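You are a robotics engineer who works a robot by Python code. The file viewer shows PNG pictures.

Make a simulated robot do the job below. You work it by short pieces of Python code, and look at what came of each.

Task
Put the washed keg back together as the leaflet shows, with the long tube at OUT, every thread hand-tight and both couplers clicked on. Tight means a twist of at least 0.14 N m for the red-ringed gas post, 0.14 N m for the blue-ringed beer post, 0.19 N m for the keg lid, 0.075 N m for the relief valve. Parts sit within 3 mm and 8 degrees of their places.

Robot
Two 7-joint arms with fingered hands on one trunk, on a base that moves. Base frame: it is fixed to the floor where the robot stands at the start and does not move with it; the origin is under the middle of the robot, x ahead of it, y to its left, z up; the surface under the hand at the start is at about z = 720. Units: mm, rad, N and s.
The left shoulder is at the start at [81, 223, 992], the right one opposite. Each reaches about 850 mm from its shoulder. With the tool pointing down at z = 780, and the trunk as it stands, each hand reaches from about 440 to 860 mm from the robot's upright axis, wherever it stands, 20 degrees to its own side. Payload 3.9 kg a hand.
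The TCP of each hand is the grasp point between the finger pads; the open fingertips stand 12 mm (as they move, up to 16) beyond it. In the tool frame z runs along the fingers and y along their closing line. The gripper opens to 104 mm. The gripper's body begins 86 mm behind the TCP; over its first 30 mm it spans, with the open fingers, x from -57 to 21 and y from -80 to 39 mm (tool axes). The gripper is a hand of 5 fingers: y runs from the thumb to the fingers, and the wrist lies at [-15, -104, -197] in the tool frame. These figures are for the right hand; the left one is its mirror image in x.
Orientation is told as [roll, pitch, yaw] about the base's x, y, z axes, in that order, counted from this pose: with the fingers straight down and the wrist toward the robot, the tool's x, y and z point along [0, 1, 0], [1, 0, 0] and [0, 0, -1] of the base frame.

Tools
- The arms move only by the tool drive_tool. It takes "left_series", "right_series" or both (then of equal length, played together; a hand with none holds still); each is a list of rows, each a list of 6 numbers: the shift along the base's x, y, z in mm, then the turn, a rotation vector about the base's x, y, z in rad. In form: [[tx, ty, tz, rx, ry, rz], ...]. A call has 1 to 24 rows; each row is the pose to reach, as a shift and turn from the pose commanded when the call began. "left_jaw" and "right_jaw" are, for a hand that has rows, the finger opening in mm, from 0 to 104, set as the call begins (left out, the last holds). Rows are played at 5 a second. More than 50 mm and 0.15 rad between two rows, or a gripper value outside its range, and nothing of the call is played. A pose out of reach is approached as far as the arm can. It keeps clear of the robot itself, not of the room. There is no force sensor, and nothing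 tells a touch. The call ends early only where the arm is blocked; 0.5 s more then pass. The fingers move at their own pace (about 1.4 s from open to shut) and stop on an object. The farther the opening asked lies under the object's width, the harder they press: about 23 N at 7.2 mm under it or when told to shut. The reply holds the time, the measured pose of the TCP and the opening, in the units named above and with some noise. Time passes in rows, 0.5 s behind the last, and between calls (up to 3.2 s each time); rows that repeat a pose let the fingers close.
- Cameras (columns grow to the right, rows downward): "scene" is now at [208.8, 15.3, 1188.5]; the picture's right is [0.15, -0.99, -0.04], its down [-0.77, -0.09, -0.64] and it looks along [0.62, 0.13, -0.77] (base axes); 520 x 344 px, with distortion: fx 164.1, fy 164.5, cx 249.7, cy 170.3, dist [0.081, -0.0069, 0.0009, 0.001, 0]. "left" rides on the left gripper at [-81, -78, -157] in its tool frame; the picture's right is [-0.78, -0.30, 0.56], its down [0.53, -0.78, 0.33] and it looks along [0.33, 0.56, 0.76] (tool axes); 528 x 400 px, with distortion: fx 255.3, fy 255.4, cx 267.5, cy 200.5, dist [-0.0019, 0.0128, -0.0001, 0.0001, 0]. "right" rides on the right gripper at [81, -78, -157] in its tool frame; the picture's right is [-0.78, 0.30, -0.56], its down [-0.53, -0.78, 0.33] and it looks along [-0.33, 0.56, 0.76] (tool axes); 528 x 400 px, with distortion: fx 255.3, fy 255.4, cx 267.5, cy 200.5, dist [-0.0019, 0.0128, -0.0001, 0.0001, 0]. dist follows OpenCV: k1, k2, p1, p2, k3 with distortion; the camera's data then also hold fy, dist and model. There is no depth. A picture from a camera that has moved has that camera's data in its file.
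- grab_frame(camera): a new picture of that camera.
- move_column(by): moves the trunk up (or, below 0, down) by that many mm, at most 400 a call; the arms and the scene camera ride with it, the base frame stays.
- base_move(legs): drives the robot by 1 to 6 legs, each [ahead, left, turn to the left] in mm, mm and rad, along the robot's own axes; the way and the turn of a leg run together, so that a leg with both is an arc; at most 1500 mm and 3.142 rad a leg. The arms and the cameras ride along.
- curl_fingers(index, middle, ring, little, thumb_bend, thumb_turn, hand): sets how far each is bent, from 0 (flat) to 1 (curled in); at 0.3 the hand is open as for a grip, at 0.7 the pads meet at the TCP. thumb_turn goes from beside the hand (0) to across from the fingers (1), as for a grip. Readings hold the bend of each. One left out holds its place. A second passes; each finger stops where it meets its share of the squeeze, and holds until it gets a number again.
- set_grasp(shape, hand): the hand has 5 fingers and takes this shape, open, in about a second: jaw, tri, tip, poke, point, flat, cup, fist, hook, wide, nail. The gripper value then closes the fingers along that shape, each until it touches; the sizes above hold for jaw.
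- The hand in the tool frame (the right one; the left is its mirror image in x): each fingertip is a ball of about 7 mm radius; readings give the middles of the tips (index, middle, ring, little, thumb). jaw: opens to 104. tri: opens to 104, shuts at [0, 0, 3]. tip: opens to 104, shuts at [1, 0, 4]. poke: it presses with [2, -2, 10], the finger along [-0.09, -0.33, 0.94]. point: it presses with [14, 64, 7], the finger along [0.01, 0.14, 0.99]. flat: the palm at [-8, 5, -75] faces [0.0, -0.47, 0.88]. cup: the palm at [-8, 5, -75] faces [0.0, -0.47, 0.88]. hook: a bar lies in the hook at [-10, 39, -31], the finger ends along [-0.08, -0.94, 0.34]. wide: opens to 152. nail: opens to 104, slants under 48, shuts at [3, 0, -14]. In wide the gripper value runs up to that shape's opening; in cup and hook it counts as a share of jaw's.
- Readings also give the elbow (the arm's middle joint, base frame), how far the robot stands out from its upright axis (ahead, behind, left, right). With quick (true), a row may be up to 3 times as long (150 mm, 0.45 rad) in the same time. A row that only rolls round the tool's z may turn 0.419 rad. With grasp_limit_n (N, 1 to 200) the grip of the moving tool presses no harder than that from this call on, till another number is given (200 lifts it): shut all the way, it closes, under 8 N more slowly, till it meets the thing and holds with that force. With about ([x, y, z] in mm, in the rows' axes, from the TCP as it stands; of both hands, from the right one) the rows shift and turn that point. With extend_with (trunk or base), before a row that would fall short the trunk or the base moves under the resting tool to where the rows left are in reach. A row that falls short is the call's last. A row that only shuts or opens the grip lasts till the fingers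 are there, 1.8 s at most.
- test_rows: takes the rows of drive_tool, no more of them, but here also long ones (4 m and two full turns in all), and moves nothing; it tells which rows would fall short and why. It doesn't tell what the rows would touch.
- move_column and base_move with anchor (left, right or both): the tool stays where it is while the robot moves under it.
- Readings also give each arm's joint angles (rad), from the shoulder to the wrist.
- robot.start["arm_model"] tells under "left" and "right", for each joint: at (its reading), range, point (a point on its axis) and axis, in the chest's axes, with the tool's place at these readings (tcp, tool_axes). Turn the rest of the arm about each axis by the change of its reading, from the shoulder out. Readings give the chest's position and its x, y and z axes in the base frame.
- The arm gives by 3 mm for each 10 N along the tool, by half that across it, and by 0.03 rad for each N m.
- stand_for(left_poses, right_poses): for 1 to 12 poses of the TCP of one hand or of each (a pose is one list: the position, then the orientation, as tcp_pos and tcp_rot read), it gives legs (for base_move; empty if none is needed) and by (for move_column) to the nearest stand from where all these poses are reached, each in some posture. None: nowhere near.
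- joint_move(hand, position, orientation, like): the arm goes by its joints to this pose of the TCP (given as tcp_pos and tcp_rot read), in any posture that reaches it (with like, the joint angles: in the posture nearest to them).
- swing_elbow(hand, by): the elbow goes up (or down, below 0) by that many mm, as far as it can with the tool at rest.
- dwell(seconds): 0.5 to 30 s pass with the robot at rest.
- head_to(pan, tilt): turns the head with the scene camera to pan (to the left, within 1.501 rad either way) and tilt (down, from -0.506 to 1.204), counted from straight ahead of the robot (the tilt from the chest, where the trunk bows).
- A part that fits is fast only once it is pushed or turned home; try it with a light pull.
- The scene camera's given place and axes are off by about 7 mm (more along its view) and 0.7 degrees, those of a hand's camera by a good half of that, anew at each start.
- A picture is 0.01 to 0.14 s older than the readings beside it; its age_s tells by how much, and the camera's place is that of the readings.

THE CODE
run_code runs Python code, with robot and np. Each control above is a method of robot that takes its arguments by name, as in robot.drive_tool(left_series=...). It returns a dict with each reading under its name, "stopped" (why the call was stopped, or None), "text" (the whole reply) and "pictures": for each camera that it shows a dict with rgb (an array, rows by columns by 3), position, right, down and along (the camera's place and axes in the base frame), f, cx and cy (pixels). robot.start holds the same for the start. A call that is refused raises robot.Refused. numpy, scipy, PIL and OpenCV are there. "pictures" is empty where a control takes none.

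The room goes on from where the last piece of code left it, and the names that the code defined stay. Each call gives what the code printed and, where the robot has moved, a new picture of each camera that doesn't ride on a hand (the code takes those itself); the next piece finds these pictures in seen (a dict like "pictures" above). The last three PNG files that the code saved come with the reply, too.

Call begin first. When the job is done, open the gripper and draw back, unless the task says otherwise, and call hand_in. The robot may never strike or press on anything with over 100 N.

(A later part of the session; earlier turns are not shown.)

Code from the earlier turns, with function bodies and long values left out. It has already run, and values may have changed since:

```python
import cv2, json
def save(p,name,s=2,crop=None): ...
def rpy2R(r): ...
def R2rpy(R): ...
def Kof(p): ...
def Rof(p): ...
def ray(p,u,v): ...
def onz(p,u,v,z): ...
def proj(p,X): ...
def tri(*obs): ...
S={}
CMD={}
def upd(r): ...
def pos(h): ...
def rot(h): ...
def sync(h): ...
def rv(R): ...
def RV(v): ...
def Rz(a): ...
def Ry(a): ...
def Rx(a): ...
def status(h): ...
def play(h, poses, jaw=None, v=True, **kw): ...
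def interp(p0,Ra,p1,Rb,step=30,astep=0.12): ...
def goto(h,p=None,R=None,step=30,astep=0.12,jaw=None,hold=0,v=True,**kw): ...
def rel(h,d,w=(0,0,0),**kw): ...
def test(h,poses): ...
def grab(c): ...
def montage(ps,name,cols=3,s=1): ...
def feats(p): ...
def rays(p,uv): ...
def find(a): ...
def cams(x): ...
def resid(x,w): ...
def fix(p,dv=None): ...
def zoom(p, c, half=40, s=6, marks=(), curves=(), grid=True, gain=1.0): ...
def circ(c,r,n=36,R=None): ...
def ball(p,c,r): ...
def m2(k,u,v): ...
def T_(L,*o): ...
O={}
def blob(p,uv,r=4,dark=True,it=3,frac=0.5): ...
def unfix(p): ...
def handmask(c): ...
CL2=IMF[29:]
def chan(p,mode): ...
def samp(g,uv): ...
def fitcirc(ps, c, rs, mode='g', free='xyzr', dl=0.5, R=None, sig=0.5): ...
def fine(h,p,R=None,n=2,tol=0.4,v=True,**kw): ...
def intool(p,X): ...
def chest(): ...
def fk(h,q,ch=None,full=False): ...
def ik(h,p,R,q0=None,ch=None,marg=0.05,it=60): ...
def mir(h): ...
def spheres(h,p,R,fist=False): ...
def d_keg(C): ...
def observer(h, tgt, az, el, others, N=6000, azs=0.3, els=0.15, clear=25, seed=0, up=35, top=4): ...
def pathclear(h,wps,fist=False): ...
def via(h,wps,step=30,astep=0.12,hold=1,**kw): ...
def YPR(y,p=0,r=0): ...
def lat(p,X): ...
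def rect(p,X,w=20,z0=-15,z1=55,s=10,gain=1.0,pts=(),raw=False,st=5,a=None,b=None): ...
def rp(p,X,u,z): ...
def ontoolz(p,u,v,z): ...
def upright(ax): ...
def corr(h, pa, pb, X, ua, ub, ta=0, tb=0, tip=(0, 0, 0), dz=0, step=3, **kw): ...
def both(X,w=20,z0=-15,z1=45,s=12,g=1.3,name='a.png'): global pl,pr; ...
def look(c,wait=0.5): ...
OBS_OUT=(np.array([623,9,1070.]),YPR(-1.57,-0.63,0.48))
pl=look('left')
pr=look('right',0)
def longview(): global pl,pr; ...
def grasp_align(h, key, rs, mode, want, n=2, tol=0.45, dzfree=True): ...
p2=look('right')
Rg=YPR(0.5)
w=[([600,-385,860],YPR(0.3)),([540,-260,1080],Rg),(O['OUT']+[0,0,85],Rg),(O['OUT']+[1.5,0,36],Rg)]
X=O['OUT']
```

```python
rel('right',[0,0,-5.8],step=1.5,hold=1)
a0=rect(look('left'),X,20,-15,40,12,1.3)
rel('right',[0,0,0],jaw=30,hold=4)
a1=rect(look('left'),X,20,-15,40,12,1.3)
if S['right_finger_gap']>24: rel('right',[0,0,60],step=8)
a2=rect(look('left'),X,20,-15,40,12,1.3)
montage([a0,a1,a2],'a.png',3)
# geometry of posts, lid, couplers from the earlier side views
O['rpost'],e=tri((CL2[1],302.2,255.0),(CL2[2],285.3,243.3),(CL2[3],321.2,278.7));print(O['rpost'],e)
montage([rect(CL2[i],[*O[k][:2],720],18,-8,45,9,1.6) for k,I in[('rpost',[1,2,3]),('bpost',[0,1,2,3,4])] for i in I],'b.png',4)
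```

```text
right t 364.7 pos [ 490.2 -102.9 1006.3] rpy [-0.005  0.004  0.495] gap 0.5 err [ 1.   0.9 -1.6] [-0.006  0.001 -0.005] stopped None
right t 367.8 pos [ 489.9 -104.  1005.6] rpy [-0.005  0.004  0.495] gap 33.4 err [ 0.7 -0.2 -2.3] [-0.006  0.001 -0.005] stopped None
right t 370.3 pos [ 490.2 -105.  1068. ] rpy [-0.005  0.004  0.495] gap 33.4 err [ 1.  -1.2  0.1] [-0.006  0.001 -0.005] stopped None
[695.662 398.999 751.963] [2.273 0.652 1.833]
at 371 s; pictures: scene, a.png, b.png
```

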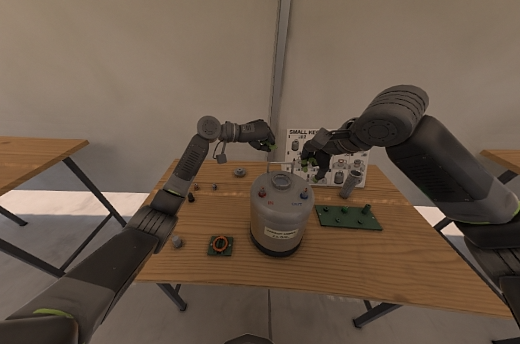

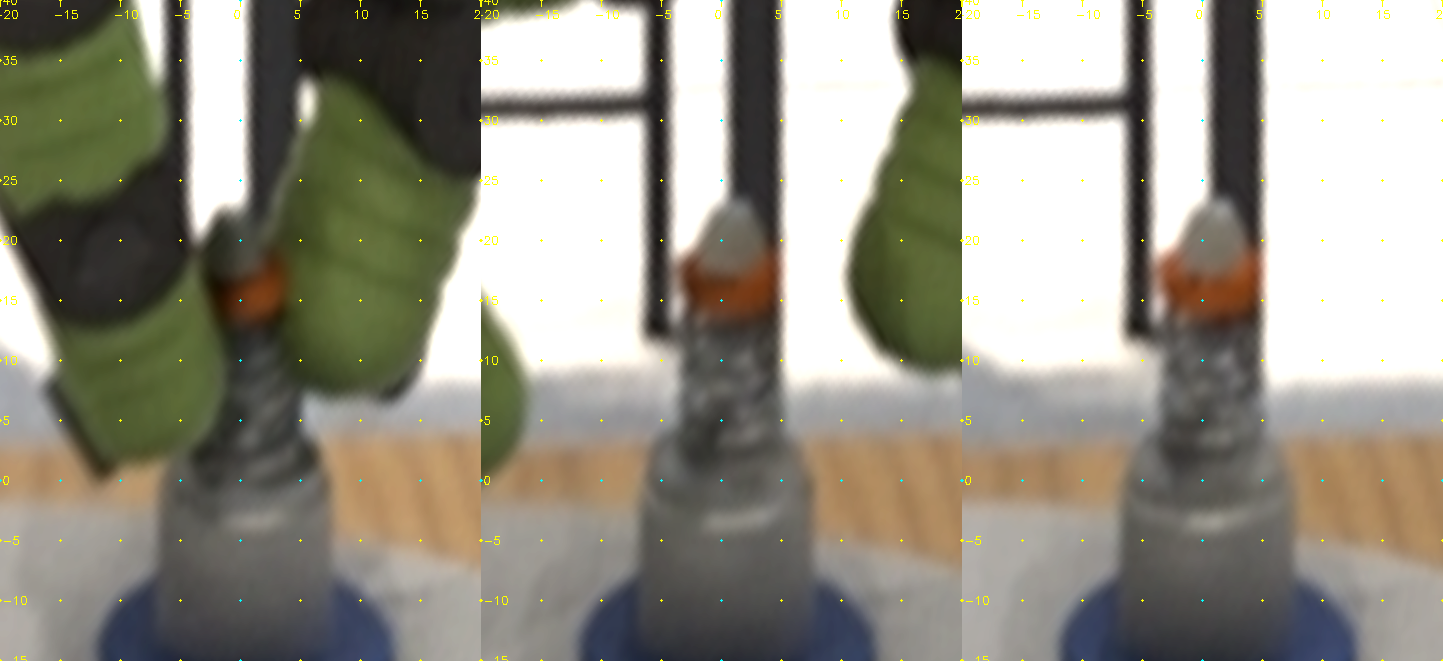

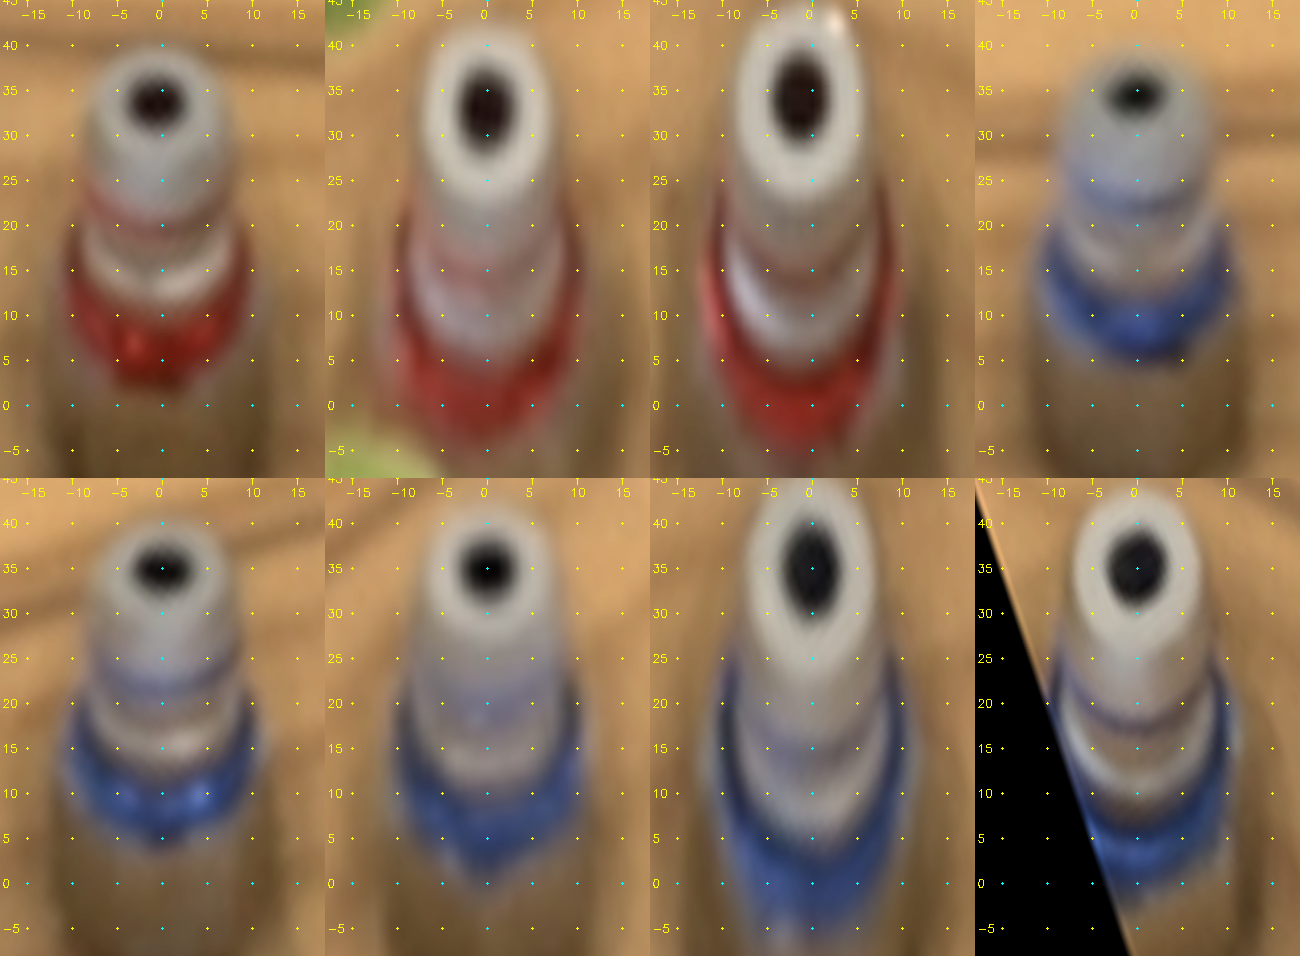

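```python
via('right',[([500,-260,1090],YPR(0.6))])
w=[([623,100,1085],YPR(-1.5,-0.63,0.4)),([620,250,1060],YPR(-1.0,-0.4,0.1)),([660,380,900],YPR(-0.4))]
if pathclear('left',w,True)>30: via('left',w)
upd(robot.set_grasp(shape='tri',hand='left'))
O['rpost']=np.array([695.0,399.6,754.8]);Rg=YPR(-0.4)
via('left',[(O['rpost']+[0,0,60],Rg),(O['rpost']+[0,0,25],Rg)],step=20,jaw=48)
print(S['left_finger_gap'])
p,X=grasp_align('left','rpost',[(3,1)],'g',[0,0.7,22],n=1)
montage([zoom(p,proj(p,p['tcp']),60,6,marks=[proj(p,p['tcp'])],curves=[proj(p,circ(X,3,12)),proj(p,circ(X-[0,0,35],12,24)),proj(p,circ(X-[0,0,20],12,24))],gain=1.3)],'a.png',1)
```

```text
right t 372.7 pos [ 500.2 -259.7 1086.7] rpy [0.001 0.004 0.592] gap 33.4 err [ 0.2  0.3 -3.3] [-0.001  0.004 -0.008] stopped None
clear keg 58 other 239
left t 377.4 pos [659.4 379.4 900.6] rpy [-0.003  0.    -0.402] gap 95.6 err [-0.6 -0.6  0.6] [-0.003  0.001 -0.002] stopped None
left t 380.0 pos [692.8 397.7 818.4] rpy [-0.003  0.002 -0.404] gap 47.6 err [-2.2 -1.9 38.6] [-0.002  0.003 -0.004] stopped None
47.6
  seen [692.733 400.286 754.8  ] score 4.1 tool [ 3.056  0.745 62.538]
  seen [692.669 400.255 754.8  ] score 4.1 tool [ 3.036  0.743 62.509]
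at 381 s; pictures: scene, a.png
```

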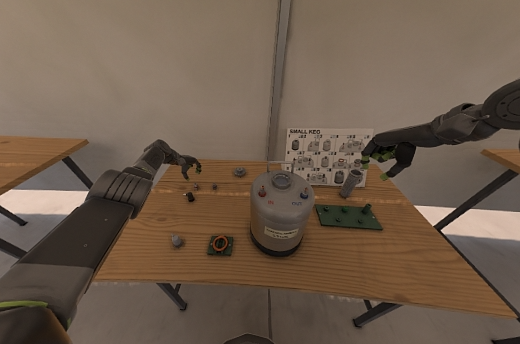

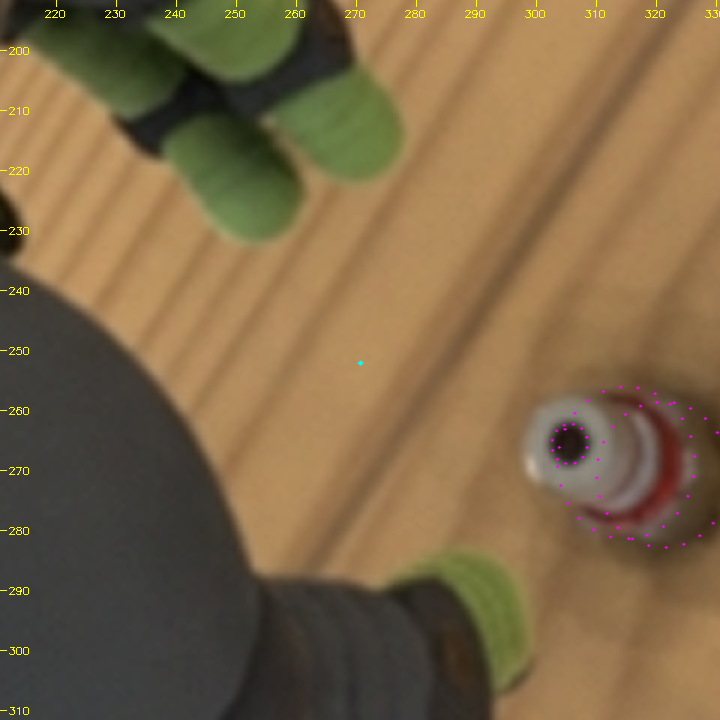

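```python
print(S['text']);print(S['left_joint angles'],S['chest position'])
```

```text
time_s: 381.0
left_tcp_pos: [693.0, 397.4, 818.1]
left_tcp_rot: [-0.003, 0.002, -0.402]
left_finger_gap: 47.6
left_shape: tri
left_bend: [0.52, 0.52, 0.95, 0.96, 0.52, 1.0]
left_fingertips: [[-7.8, 31.2, 3.6], [9.5, 31.2, 3.6], [25.2, -7.1, -56.4], [37.1, -8.6, -62.0], [-0.6, -31.5, 3.0]]
left_joint angles: [1.365, 0.393, -0.492, 0.094, 1.11, -0.972, -0.96]
left_elbow: [326.4, 341.3, 1082.1]
left hand out of reach, approached as far as the arm can: row 1 (row 1: the arm is stretched; short by 4.0 mm and 0.0 rad)
right_tcp_pos: [500.6, -257.9, 1087.4]
right_tcp_rot: [0.001, 0.004, 0.6]
right_finger_gap: 33.4
right_shape: tip
right_bend: [0.58, 0.93, 0.95, 0.96, 0.57, 1.0]
right_fingertips: [[0.1, 21.9, 3.1], [-8.9, -4.5, -46.6], [-24.4, -7.0, -56.1], [-35.9, -8.0, -61.9], [0.2, -23.1, 2.5]]
right_joint angles: [1.293, 0.885, -0.613, 1.768, 1.379, -1.644, 0.103]
right_elbow: [237.0, -467.2, 1091.0]
left joints allow a turn about the tool's z of: [0.0, 0.0]
trunk travel left (down, up): [-265.0, 126.0]
robot x, y, heading: [0.6, -0.5, 0.005]
stands out: [760.0, 386.0, 510.0, 550.0]
chest position: [-10.2, 0.5, 1148.8]
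chest axes: [[0.9981, 0.0, -0.0617], [0.0, 1.0, 0.0001], [0.0617, -0.0001, 0.9981]]
head pan, tilt: [0.161, 0.632]
[1.365, 0.393, -0.492, 0.094, 1.11, -0.972, -0.96] [-10.2, 0.5, 1148.8]
at 381 s; pictures: none, as the robot has not moved
```

```python
class Short(Exception): pass
def play(h,poses,jaw=None,v=True,**kw):
    r=None
    for i in range(0,len(poses),24):
        p0,Rc=CMD[h]; ch=poses[i:i+24]
        rows=[[float(x) for x in list(np.array(p)-p0)+list(rv(R@Rc.T))] for p,R in ch]
        a={h+'_series':rows}
        if jaw is not None and i==0: a[h+'_jaw']=float(jaw)
        a.update(kw)
        r=upd(robot.drive_tool(**a)); S['text']=r['text']
        CMD[h]=[np.array(ch[-1][0],float),ch[-1][1]]
        odd=[l for l in r['text'].split('\n') if 'reach' in l or 'short' in l or 'block' in l]
        if r['stopped'] or odd:
            status(h); sync(h); raise Short(str(r['stopped'])+' '+' | '.join(odd))
    if v: status(h)
    return r
def column(by,anchor='both'):
    r=upd(robot.move_column(by=by,anchor=anchor) if anchor else robot.move_column(by=by));sync('left');sync('right')
    print('column',r['stopped'],S['trunk travel left (down, up)'],pos('left'),pos('right'))
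sync('left');via('left',[([660,380,880],Rg)])
column(-130)
test('left',[(O['rpost']+[0,0,-25],Rg),(O['bpost']+[0,0,-25],Rg),(O['lid']+[0,0,-10],YPR(-0.2))])
```

```text
left t 382.9 pos [659.2 380.8 880.1] rpy [ 0.006  0.001 -0.401] gap 47.6 err [-0.8  0.8  0.1] [ 0.006 -0.001 -0.001] stopped None
column None [-135.0, 256.0] [659.8 381.1 881.8] [ 499.6 -257.7 1087.8]
left hand would fall short: row 3 (row 3: the arm is stretched; short by 72.0 mm and 0.087 rad; the last pose is in reach with the trunk moved by -100.0 mm; with extend_with the robot looks for a place from which the rows are in reach)
left fingertips at the last pose, as now bent (base frame): [[886.0, 176.0, 738.0], [889.0, 193.0, 738.0], [855.0, 216.0, 797.0], [856.0, 228.0, 803.0], [825.0, 197.0, 739.0]]
at 386 s; pictures: scene
```

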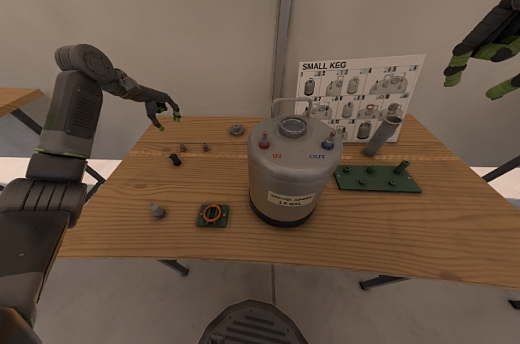

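```python
via('left',[(O['rpost']+[-1.5,0.5,60],Rg),(O['rpost']+[-1.5,0.5,25],Rg)],step=20)
p,X=grasp_align('left','rpost',[(3,1)],'g',[0,0.7,22],n=1)
O['rpost']=X
p0,X=grasp_align('left','rpost',[(3,1)],'g',[0,0.7,-20],n=2,tol=0.7)
montage([zoom(q,proj(q,q['tcp']),60,6,marks=[proj(q,q['tcp'])],curves=[proj(q,circ(X,3,12)),proj(q,circ(X-[0,0,35],12,24))],gain=1.3) for q in(p,p0)],'a.png',2)
```

```text
left t 387.2 pos [692.5 398.7 778.6] rpy [-0.001  0.002 -0.403] gap 47.6 err [-1.  -1.4 -1.2] [-0.     0.002 -0.003] stopped None
  seen [693.999 399.276 754.8  ] score 3.9 tool [ 1.358  2.462 23.171]
  seen [694.384 399.558 754.8  ] score 3.8 tool [ 0.88   0.328 24.611]
  seen [694.382 399.615 754.8  ] score 3.7 tool [ 0.983  0.419 24.494]
  seen [694.798 399.255 754.8  ] score 2.7 tool [ -1.056   0.556 -21.088]
  seen [695.877 400.2   754.8  ] score 2.6 tool [  1.225   2.007 -18.711]
at 393 s; pictures: scene, a.png
```

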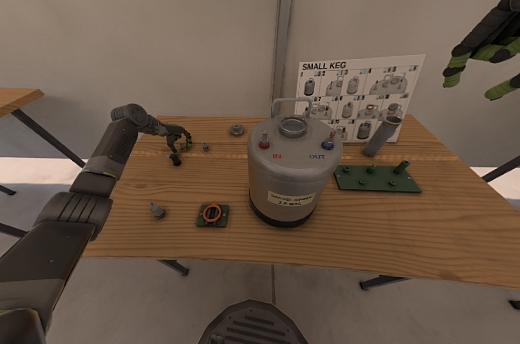

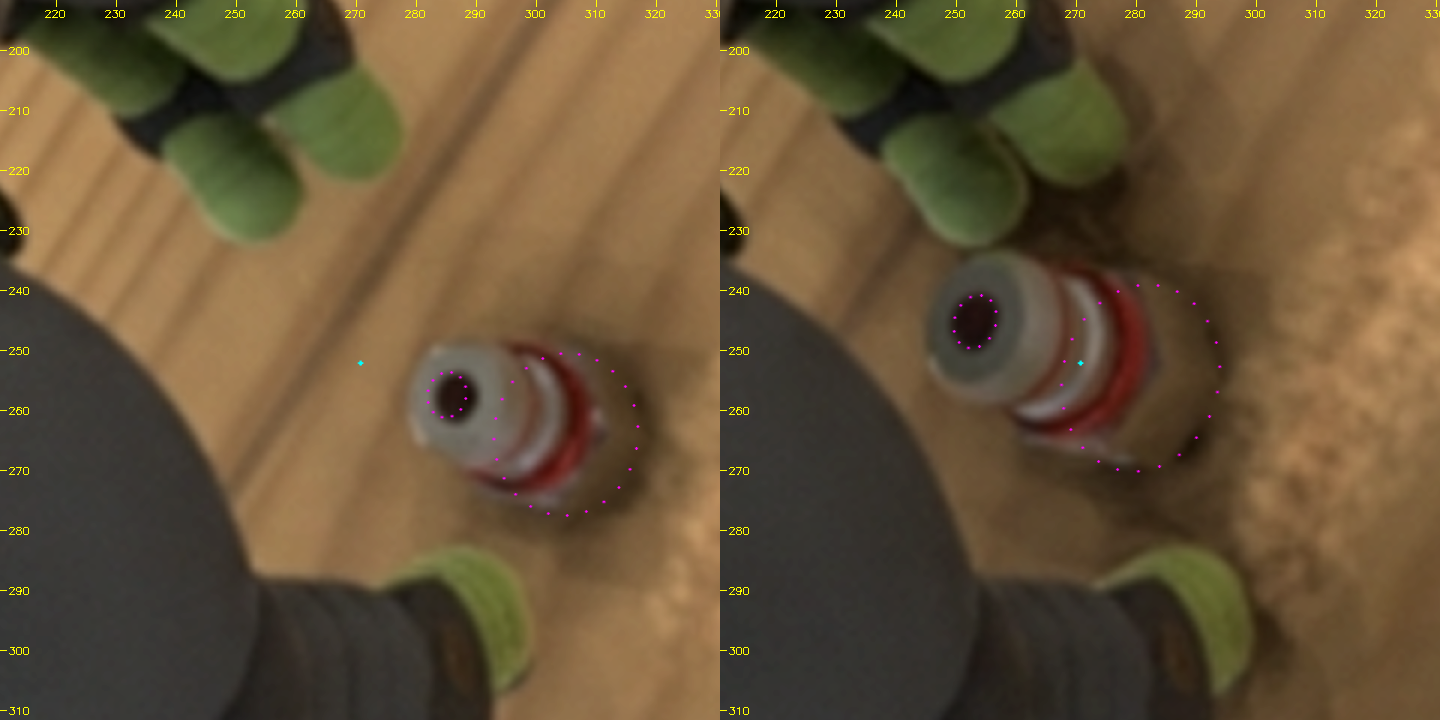

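```python
rel('left',p0['R']@[0.6,0.7,1.2],hold=1)
rel('left',[0,0,0],jaw=0,hold=4,grasp_limit_n=10)
p1=look('left');print(p1['tips'][[0,1,4]])
rel('left',[0,0,30],step=5,hold=1)
p2=look('left');print(p2['tips'][[0,1,4]])
montage([zoom(q,proj(q,q['tcp']),45,7,marks=[proj(q,q['tcp'])],gain=1.4) for q in(p1,p2)],'a.png',2)
```

```text
left t 393.6 pos [695.2 399.3 733.4] rpy [ 0.001  0.001 -0.403] gap 47.6 err [-0.4 -1.9 -0.6] [ 0.001  0.001 -0.003] stopped None
left t 396.0 pos [695.1 399.3 733.6] rpy [ 0.   0.  -0.4] gap 16.0 err [-0.5 -1.9 -0.4] [0. 0. 0.] stopped None
[[ -8.8  14.8   3.5]
 [  8.7  15.    3.7]
 [  0.  -17.4   3.7]]
left t 398.2 pos [693.4 401.1 762.9] rpy [ 0.   0.  -0.4] gap 16.0 err [-2.2 -0.1 -1.1] [0. 0. 0.] stopped None
[[ -8.8  14.8   3.5]
 [  8.7  15.    3.7]
 [  0.  -17.4   3.7]]
at 399 s; pictures: scene, a.png
```

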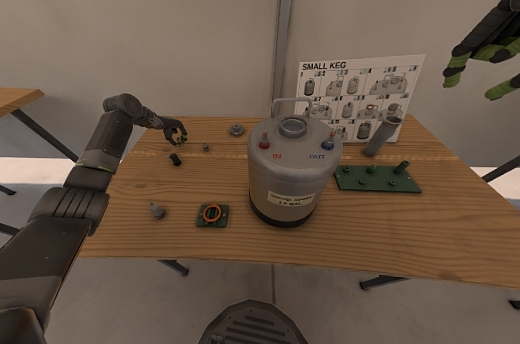

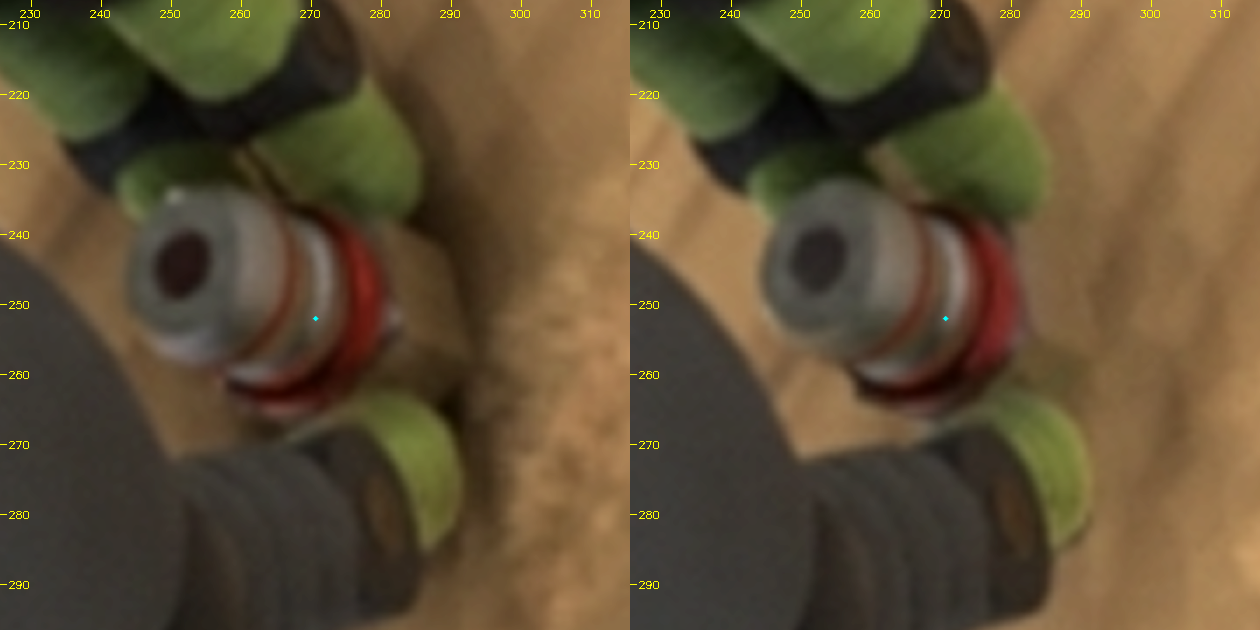

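```python
via('left',[([660,380,900],Rg),([540,230,1060],YPR(-0.4))],step=25)
column(170)
T0=O['IN']+[0,0,10]
test('left',[(T0+[0,0,60],YPR(-0.3))]+[(T0,YPR(y)) for y in np.arange(-0.3,1.6,0.2)])
test('left',[(T0+[0,0,60],YPR(-0.3))]+[(T0,YPR(y)) for y in np.arange(-0.3,-3,-0.2)])
```

```text
left t 402.6 pos [ 540.   231.2 1061. ] rpy [-0.005 -0.001 -0.401] gap 15.1 err [0.  1.2 1. ] [-0.005  0.001 -0.001] stopped None
column None [-305.0, 86.0] [ 539.9  231.5 1060.6] [ 500.1 -258.6 1087.4]
every row is in reach
left fingertips at the last pose, as now bent (base frame): [[485.0, 39.0, 996.0], [468.0, 41.0, 997.0], [451.0, 24.0, 1066.0], [439.0, 24.0, 1070.0], [475.0, 10.0, 997.0]]
every row is in reach
left fingertips at the last pose, as now bent (base frame): [[461.0, 31.0, 996.0], [464.0, 14.0, 997.0], [486.0, 3.0, 1066.0], [490.0, -8.0, 1070.0], [492.0, 31.0, 997.0]]
at 406 s; pictures: scene
```

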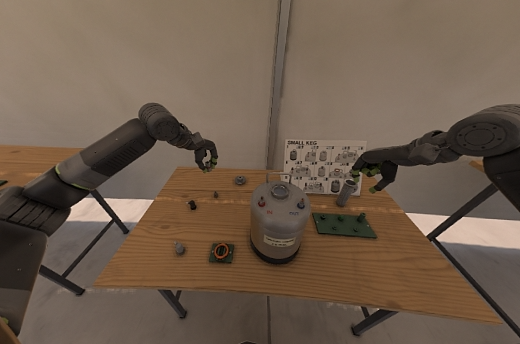

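```python
upd(robot.set_grasp(shape='fist',hand='right'))
OBSR_IN=(np.array([612,-95,1070.]),YPR(1.57,-0.63,-0.48))
w=[([600,-230,1100],YPR(1.3,-0.55,-0.3)),OBSR_IN]
test('right',w)
if pathclear('right',w,True)>30: via('right',w)
Rg=YPR(-0.4)
w=[(O['IN']+[0,0,95],Rg),(O['IN']+[0,0,48],Rg)]
if pathclear('left',w)>10: via('left',w,step=20)
X=O['IN'];both(X,25,-15,75,9)
print(lat(pl,X),lat(pr,X))
pathclear('left',[(T0,YPR(y)) for y in np.arange(-0.4,-2.5,-0.3)]);pathclear('left',[(T0,YPR(y)) for y in np.arange(-0.4,0.9,0.3)])
```

```text
every row is in reach
right fingertips at the last pose, as now bent (base frame): [[582.0, -127.0, 1102.0], [595.0, -133.0, 1109.0], [608.0, -140.0, 1113.0], [617.0, -147.0, 1122.0], [586.0, -83.0, 1089.0]]
clear keg 57 other 270
right t 410.8 pos [ 610.7  -92.2 1072.3] rpy [-0.48  -0.633  1.563] gap 0.0 err [-1.3  2.8  2.3] [ 0.003 -0.    -0.007] stopped None
clear keg 34 other 97
left t 414.1 pos [ 475.5   27.8 1037.6] rpy [ 0.     0.007 -0.401] gap 15.6 err [ 0.2  0.4 -0.4] [ 0.003  0.006 -0.001] stopped None
[ 0.419 -0.908  0.   ] [ 1.   -0.01  0.  ]
clear keg -4 other 77
clear keg -4 other 40
at 415 s; pictures: scene, a.png
```

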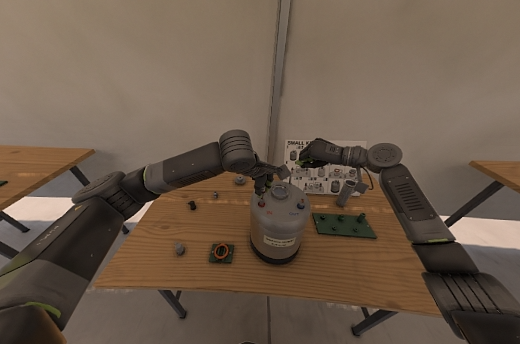

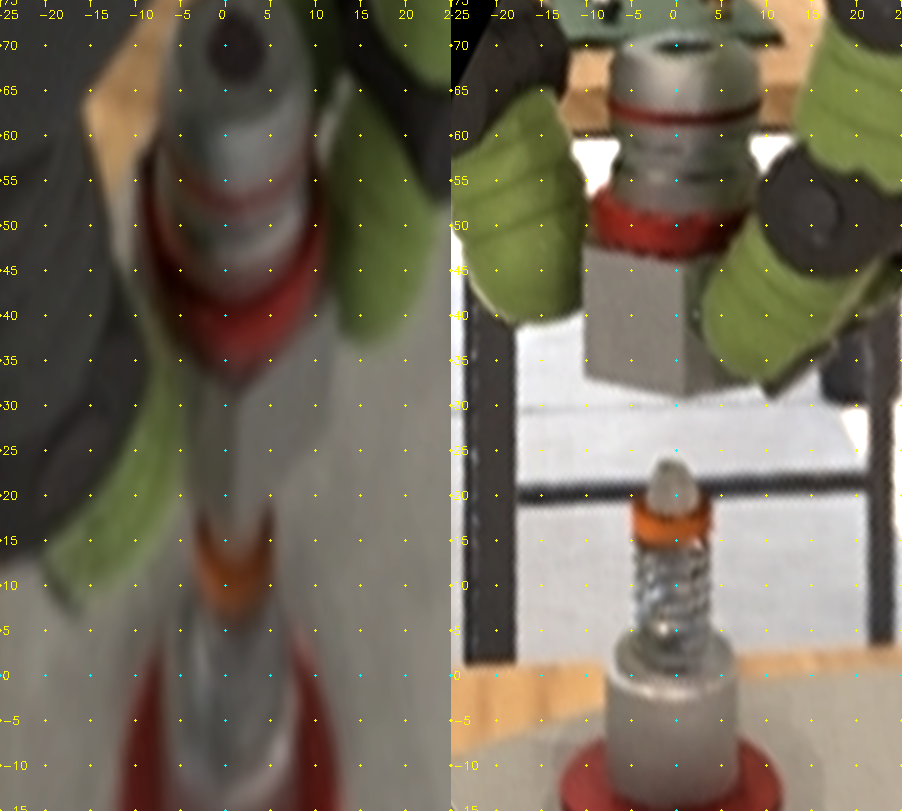

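```python
corr('left',pl,pr,X,0.6,0.8,dz=-17,step=3)
a=look('right')
rel('left',[0,0,-13],step=2.5,hold=1)
both(X,20,-15,45,12)
montage([rect(a,X,20,-15,55,10,1.3)],'b.png',1)
```

```text
shift [-0.797  0.293] turn [-0.  0.  0.]
left t 416.4 pos [ 476.3   27.3 1022.6] rpy [ 0.002  0.006 -0.402] gap 15.6 err [ 1.8 -0.4  1.6] [ 0.004  0.005 -0.002] stopped None
left t 418.4 pos [ 474.6   26.6 1008.5] rpy [ 0.002  0.006 -0.402] gap 15.3 err [ 0.1 -1.1  0.5] [ 0.004  0.005 -0.002] stopped None
at 419 s; pictures: scene, a.png, b.png
```

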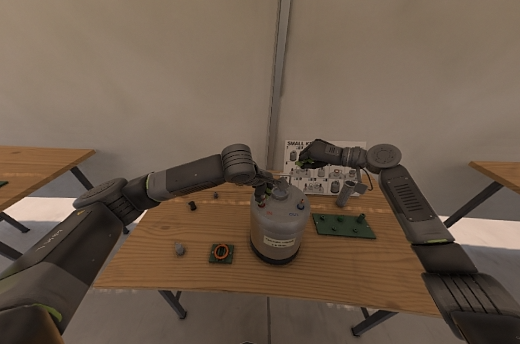

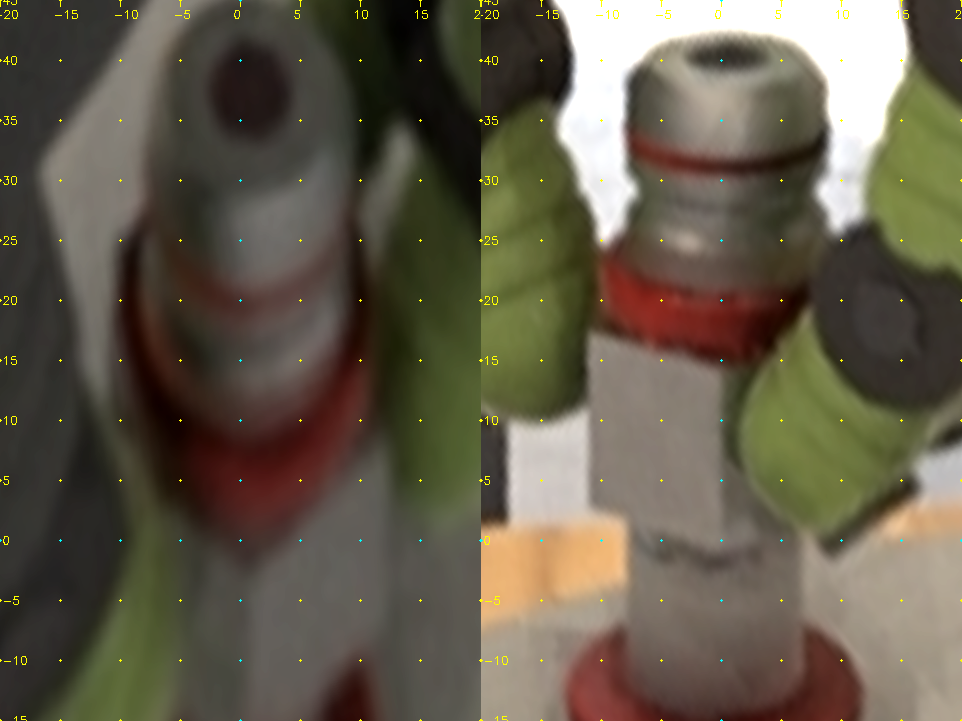

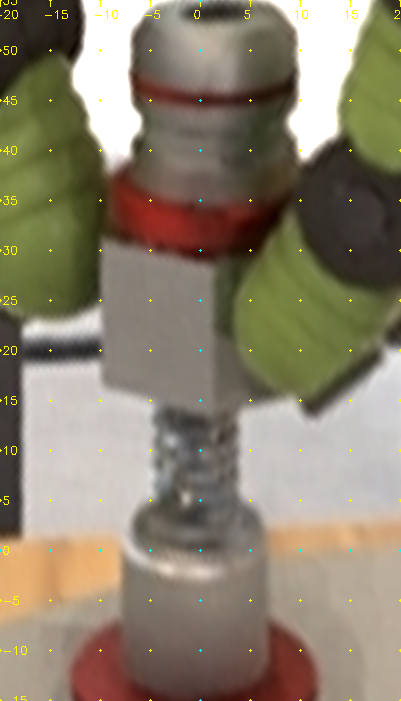

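```python
def tovert(p,X,uv):
    o,d=ray(p,*uv);a=lat(p,X);n=np.cross(a,[0,0,1.]);Q=o+d*((X-o)@n)/(d@n);return np.array([(Q-X)@a,Q[2]-X[2]])
def ringz(p,X,mode='red',z0=-15,z1=45):
    im,us,zs=rect(p,X,4,z0,z1,10,raw=True);c=chan({'rgb':im},mode).mean(1);return zs,c
def shiftz(pa,pb,X,zr=(18,42),w=8,rng=22):
    # vertical shift of the part between two observer pictures
    A=rect(pa,X,w,zr[0],zr[1],8,raw=True)[0];B=rect(pb,X,w+4,zr[0]-rng,zr[1]+5,8,raw=True)[0]
    m=cv2.matchTemplate(B,A,cv2.TM_CCOEFF_NORMED);_,sc,_,(x,y)=cv2.minMaxLoc(m);return x/8-4,5-y/8,sc
ref=pr;z_ref=CMD['left'][0][2];ims=[]
Bt=np.array([0,0,14.])
corr('left',pl,pr,X,0,0,0,0.02,Bt,dz=0,v=False)
for i in range(4):
    rel('left',[0,0,-3],step=1.5,hold=1,v=False);a=look('right');q=look('left',0)
    print('cmd dz',CMD['left'][0][2]-z_ref,'hand',q['tcp'],'post',np.round(shiftz(ref,a,X),2),S['left_finger_gap']);ims.append(rect(a,X,18,-18,42,10,1.2))
    sh=shiftz(ref,a,X)
    if sh[1]-(CMD['left'][0][2]-z_ref)>1.8: break
montage(ims,'a.png',4)
```

```text
shift [-0.  0.] turn [ 0.009 -0.02   0.   ]
cmd dz -3.0034110667902496 hand [ 476.287   25.783 1006.184] post [-0.25 -1.62  0.96] 15.7
cmd dz -6.00341106679025 hand [ 474.866   25.42  1004.901] post [ 0.5  -3.75  0.95] 15.8
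at 422 s; pictures: scene, a.png
```

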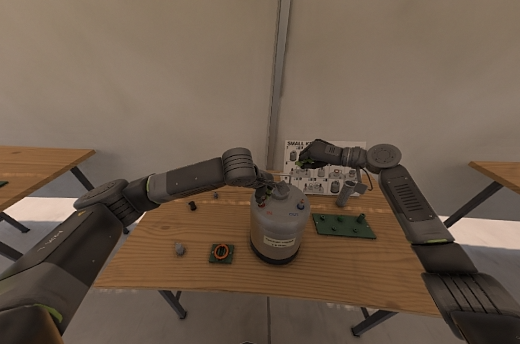

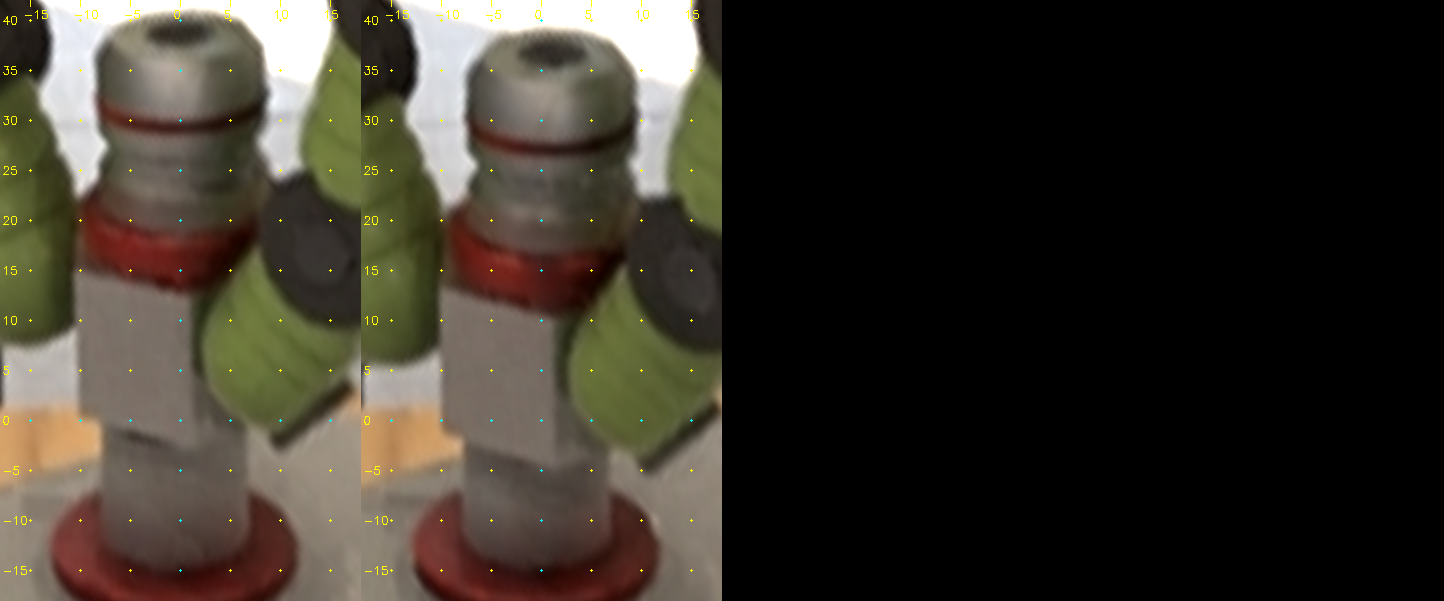

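```python
both(X,20,-15,45,12,name='b.png')
rel('left',[-1.0,0,1.5],hold=1)
both(X,20,-15,45,12)
print(np.round(shiftz(ref,pr,X),2),pl['tcp'])
```

```text
left t 423.0 pos [ 474.5   26.  1005.1] rpy [ 0.017 -0.02  -0.402] gap 15.7 err [ 1.3 -1.5  1.6] [-0.001 -0.005 -0.002] stopped None
[-0.88 -5.38  0.97] [ 473.731   26.542 1002.168]
at 424 s; pictures: scene, b.png, a.png
```

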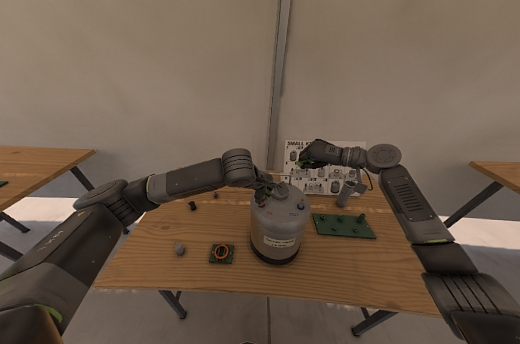

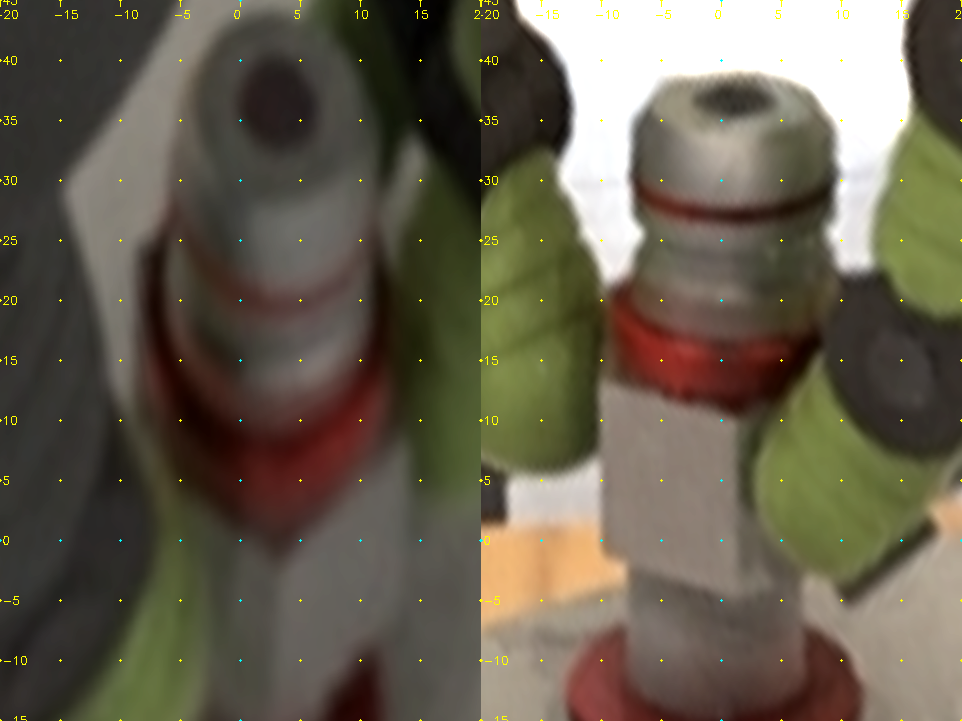

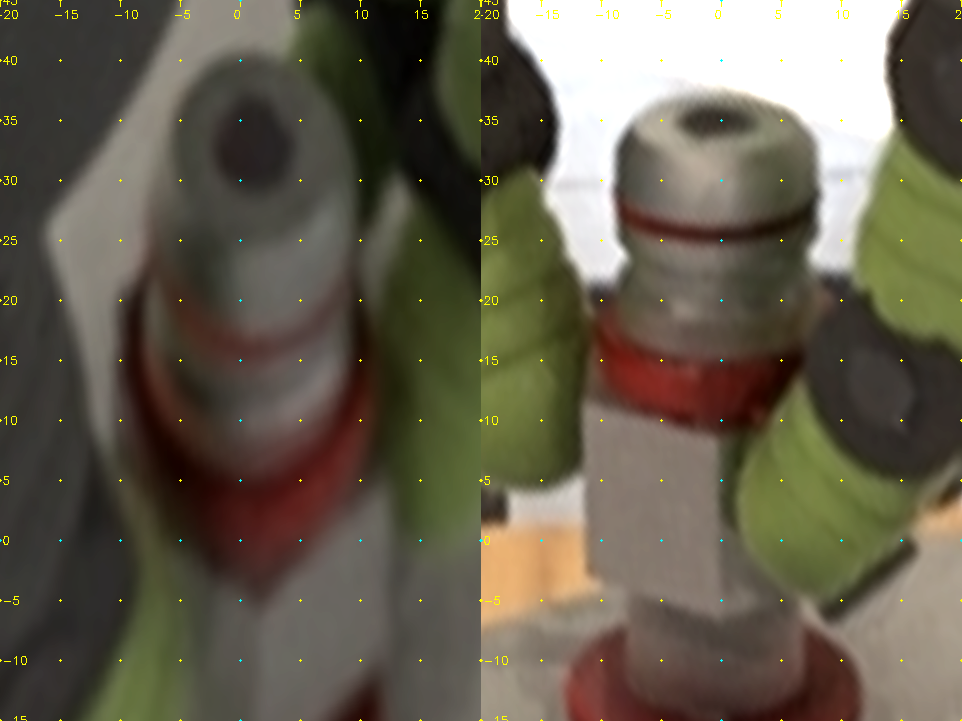

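```python
rel('left',[0,0.5,0],v=False);ims=[]
for i in range(5):
    rel('left',[0,0,-2.5],step=1.3,hold=1,v=False);a=look('right');q=look('left',0)
    sh=shiftz(ref,a,X)
    print('cmd dz',CMD['left'][0][2]-z_ref,'hand',q['tcp'],'post',np.round(sh,2),S['left_finger_gap']);ims.append(rect(a,X,18,-18,42,10,1.2))
    if sh[1]-(CMD['left'][0][2]-z_ref)>1.8: break
montage(ims,'a.png',4)
```

```text
cmd dz -7.00341106679025 hand [473.011  26.466 999.969] post [-1.   -7.62  0.96] 15.8
cmd dz -9.50341106679025 hand [472.115  26.623 998.56 ] post [-1.62 -9.5   0.92] 15.8
cmd dz -12.00341106679025 hand [472.509  26.356 997.335] post [ -1.   -10.62   0.96] 15.7
cmd dz -14.50341106679025 hand [472.609  26.222 996.003] post [ -1.   -10.5    0.96] 16.6
at 429 s; pictures: scene, a.png
```

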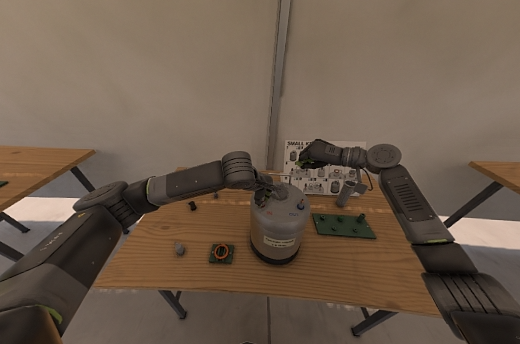

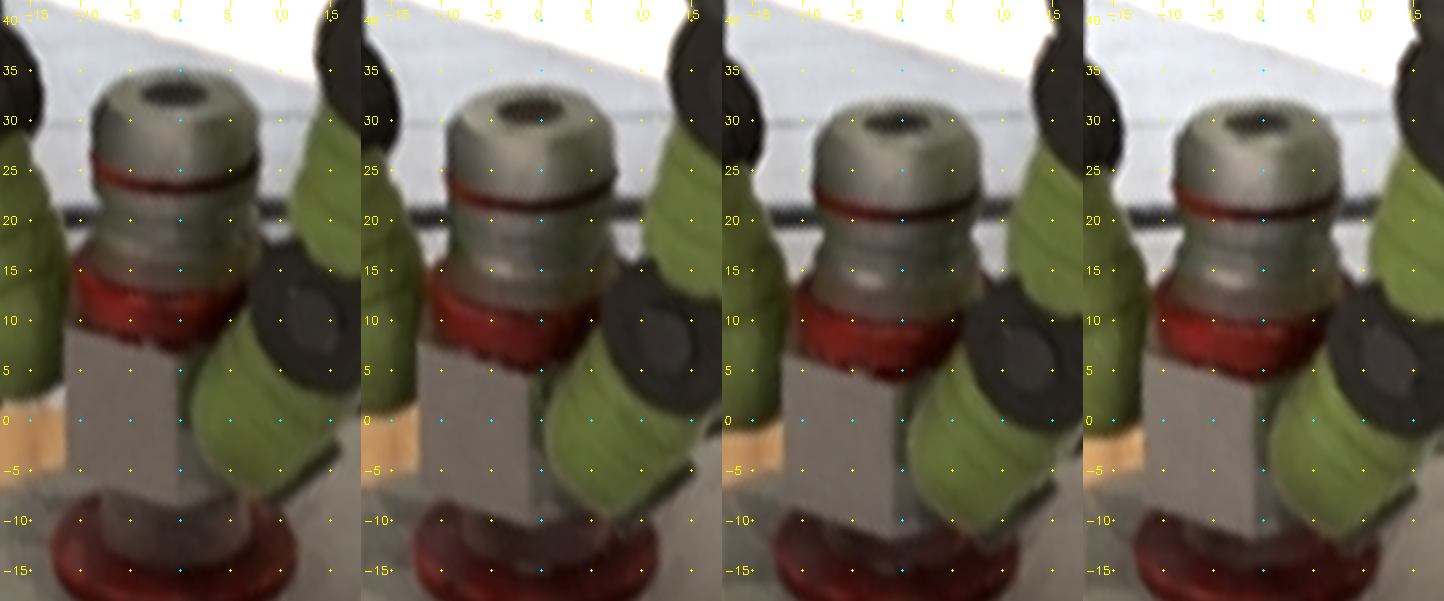

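```python
AX={'IN':np.array([475.0,27.2]),'OUT':np.array([487.6,-104.1])}
e=intool(q,[*AX['IN'],993]);print(e,CMD['left'][0])
def turn(h,c,ang,dz=0,astep=0.1,**kw):
    p0,Rc=CMD[h];c=np.array([c[0],c[1],0.]);n=int(np.ceil(abs(ang)/astep))
    ps=[(c+Rz(ang*k/n)@(p0-c)+[0,0,dz*k/n],Rz(ang*k/n)@Rc) for k in range(1,n+1)]
    return play(h,ps+[ps[-1]],**kw)
cen=(CMD['left'][0]+CMD['left'][1]@e)[:2];print(cen)
ims=[]
for i in range(4):
    turn('left',cen,-0.45,-0.1,v=False);a=look('right');q=look('left',0)
    print('yaw',R2rpy(q['R']),'hand',q['tcp'],'post',np.round(shiftz(ref,a,X,(28,42),6),2),S['left_finger_gap']);ims.append((rect(a,X,18,-18,42,10,1.2),zoom(q,(270,250),36,5,gain=1.5)))
montage([i[0] for i in ims],'a.png',4);montage([i[1] for i in ims],'b.png',4)
```

```text
[1.784 1.771 3.062] [473.24   28.025 993.523]
[475.626  29.006]
yaw [ 0.016 -0.018 -0.85 ] hand [473.656  26.894 996.355] post [-4.   -1.62  0.64] 17.1
yaw [ 0.018 -0.02  -1.298] hand [473.348  29.06  996.036] post [-4.    1.5   0.58] 17.2
yaw [ 0.016 -0.019 -1.748] hand [474.274  27.02  995.563] post [0.75 3.38 0.6 ] 17.6
yaw [ 0.016 -0.015 -2.2  ] hand [474.594  30.369 995.668] post [-1.38 -2.75  0.56] 17.9
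at 436 s; pictures: scene, a.png, b.png
```

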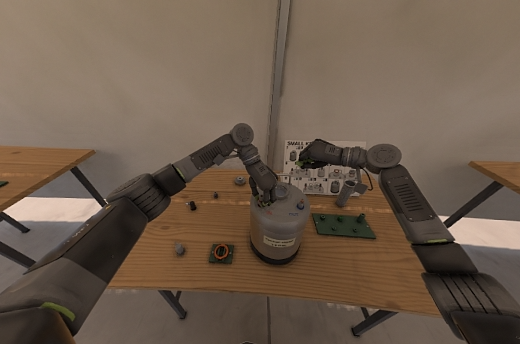

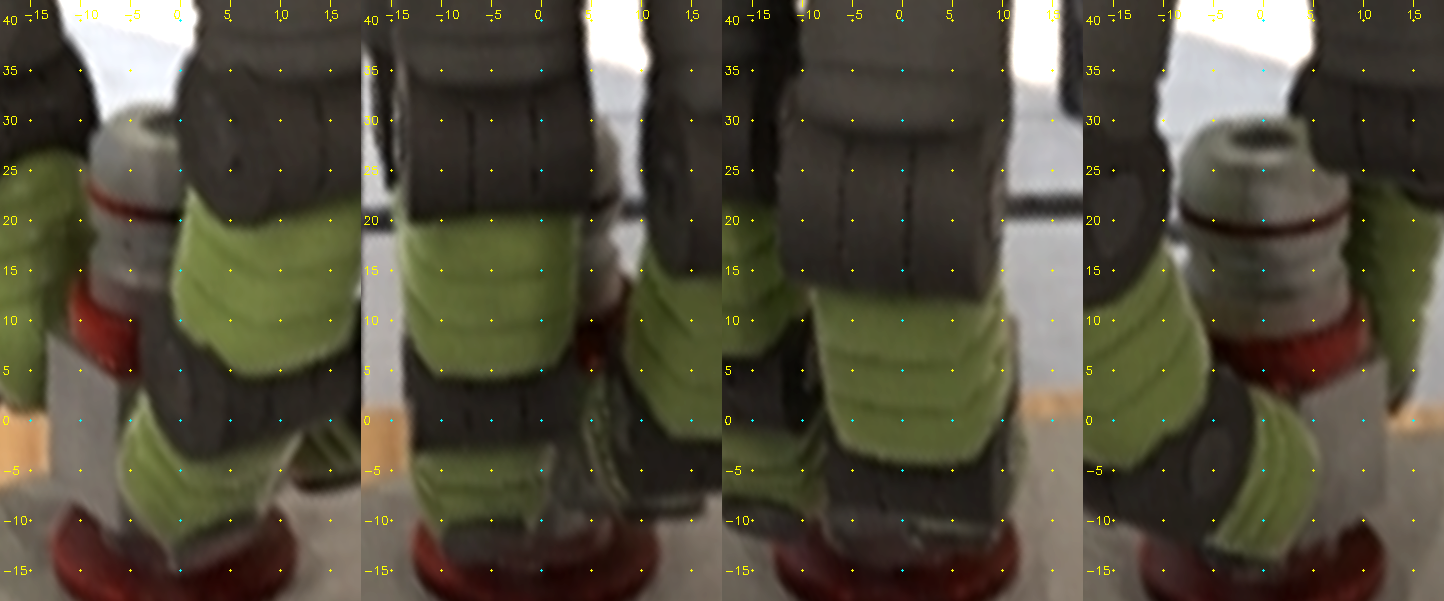

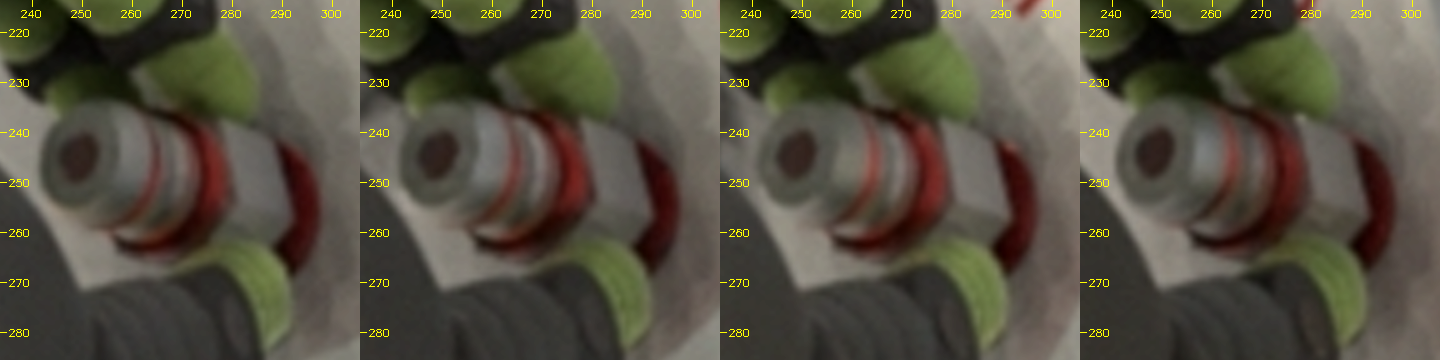

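```python
def regrip(h,c,back,z,gap=40,F=15,e=None):
    rel(h,[0,0,0],jaw=gap,hold=2,v=False)
    assert S[h+'_finger_gap']>gap-6,S[h+'_finger_gap']
    turn(h,c,back,z-CMD[h][0][2],astep=0.14,v=False)
def shut(h,F):
    rel(h,[0,0,0],jaw=0,hold=3,grasp_limit_n=F,v=False)
regrip('left',cen,2.094,993.5)
a=look('right');q=look('left',0);print(q['tcp'],intool(q,[*AX['IN'],990]))
montage([rect(a,X,25,-18,42,10,1.2),zoom(q,(270,250),50,6,gain=1.5)],'a.png',2)
```

```text
[474.183  26.906 994.103] [0.321 0.725 4.119]
at 443 s; pictures: scene, a.png
```

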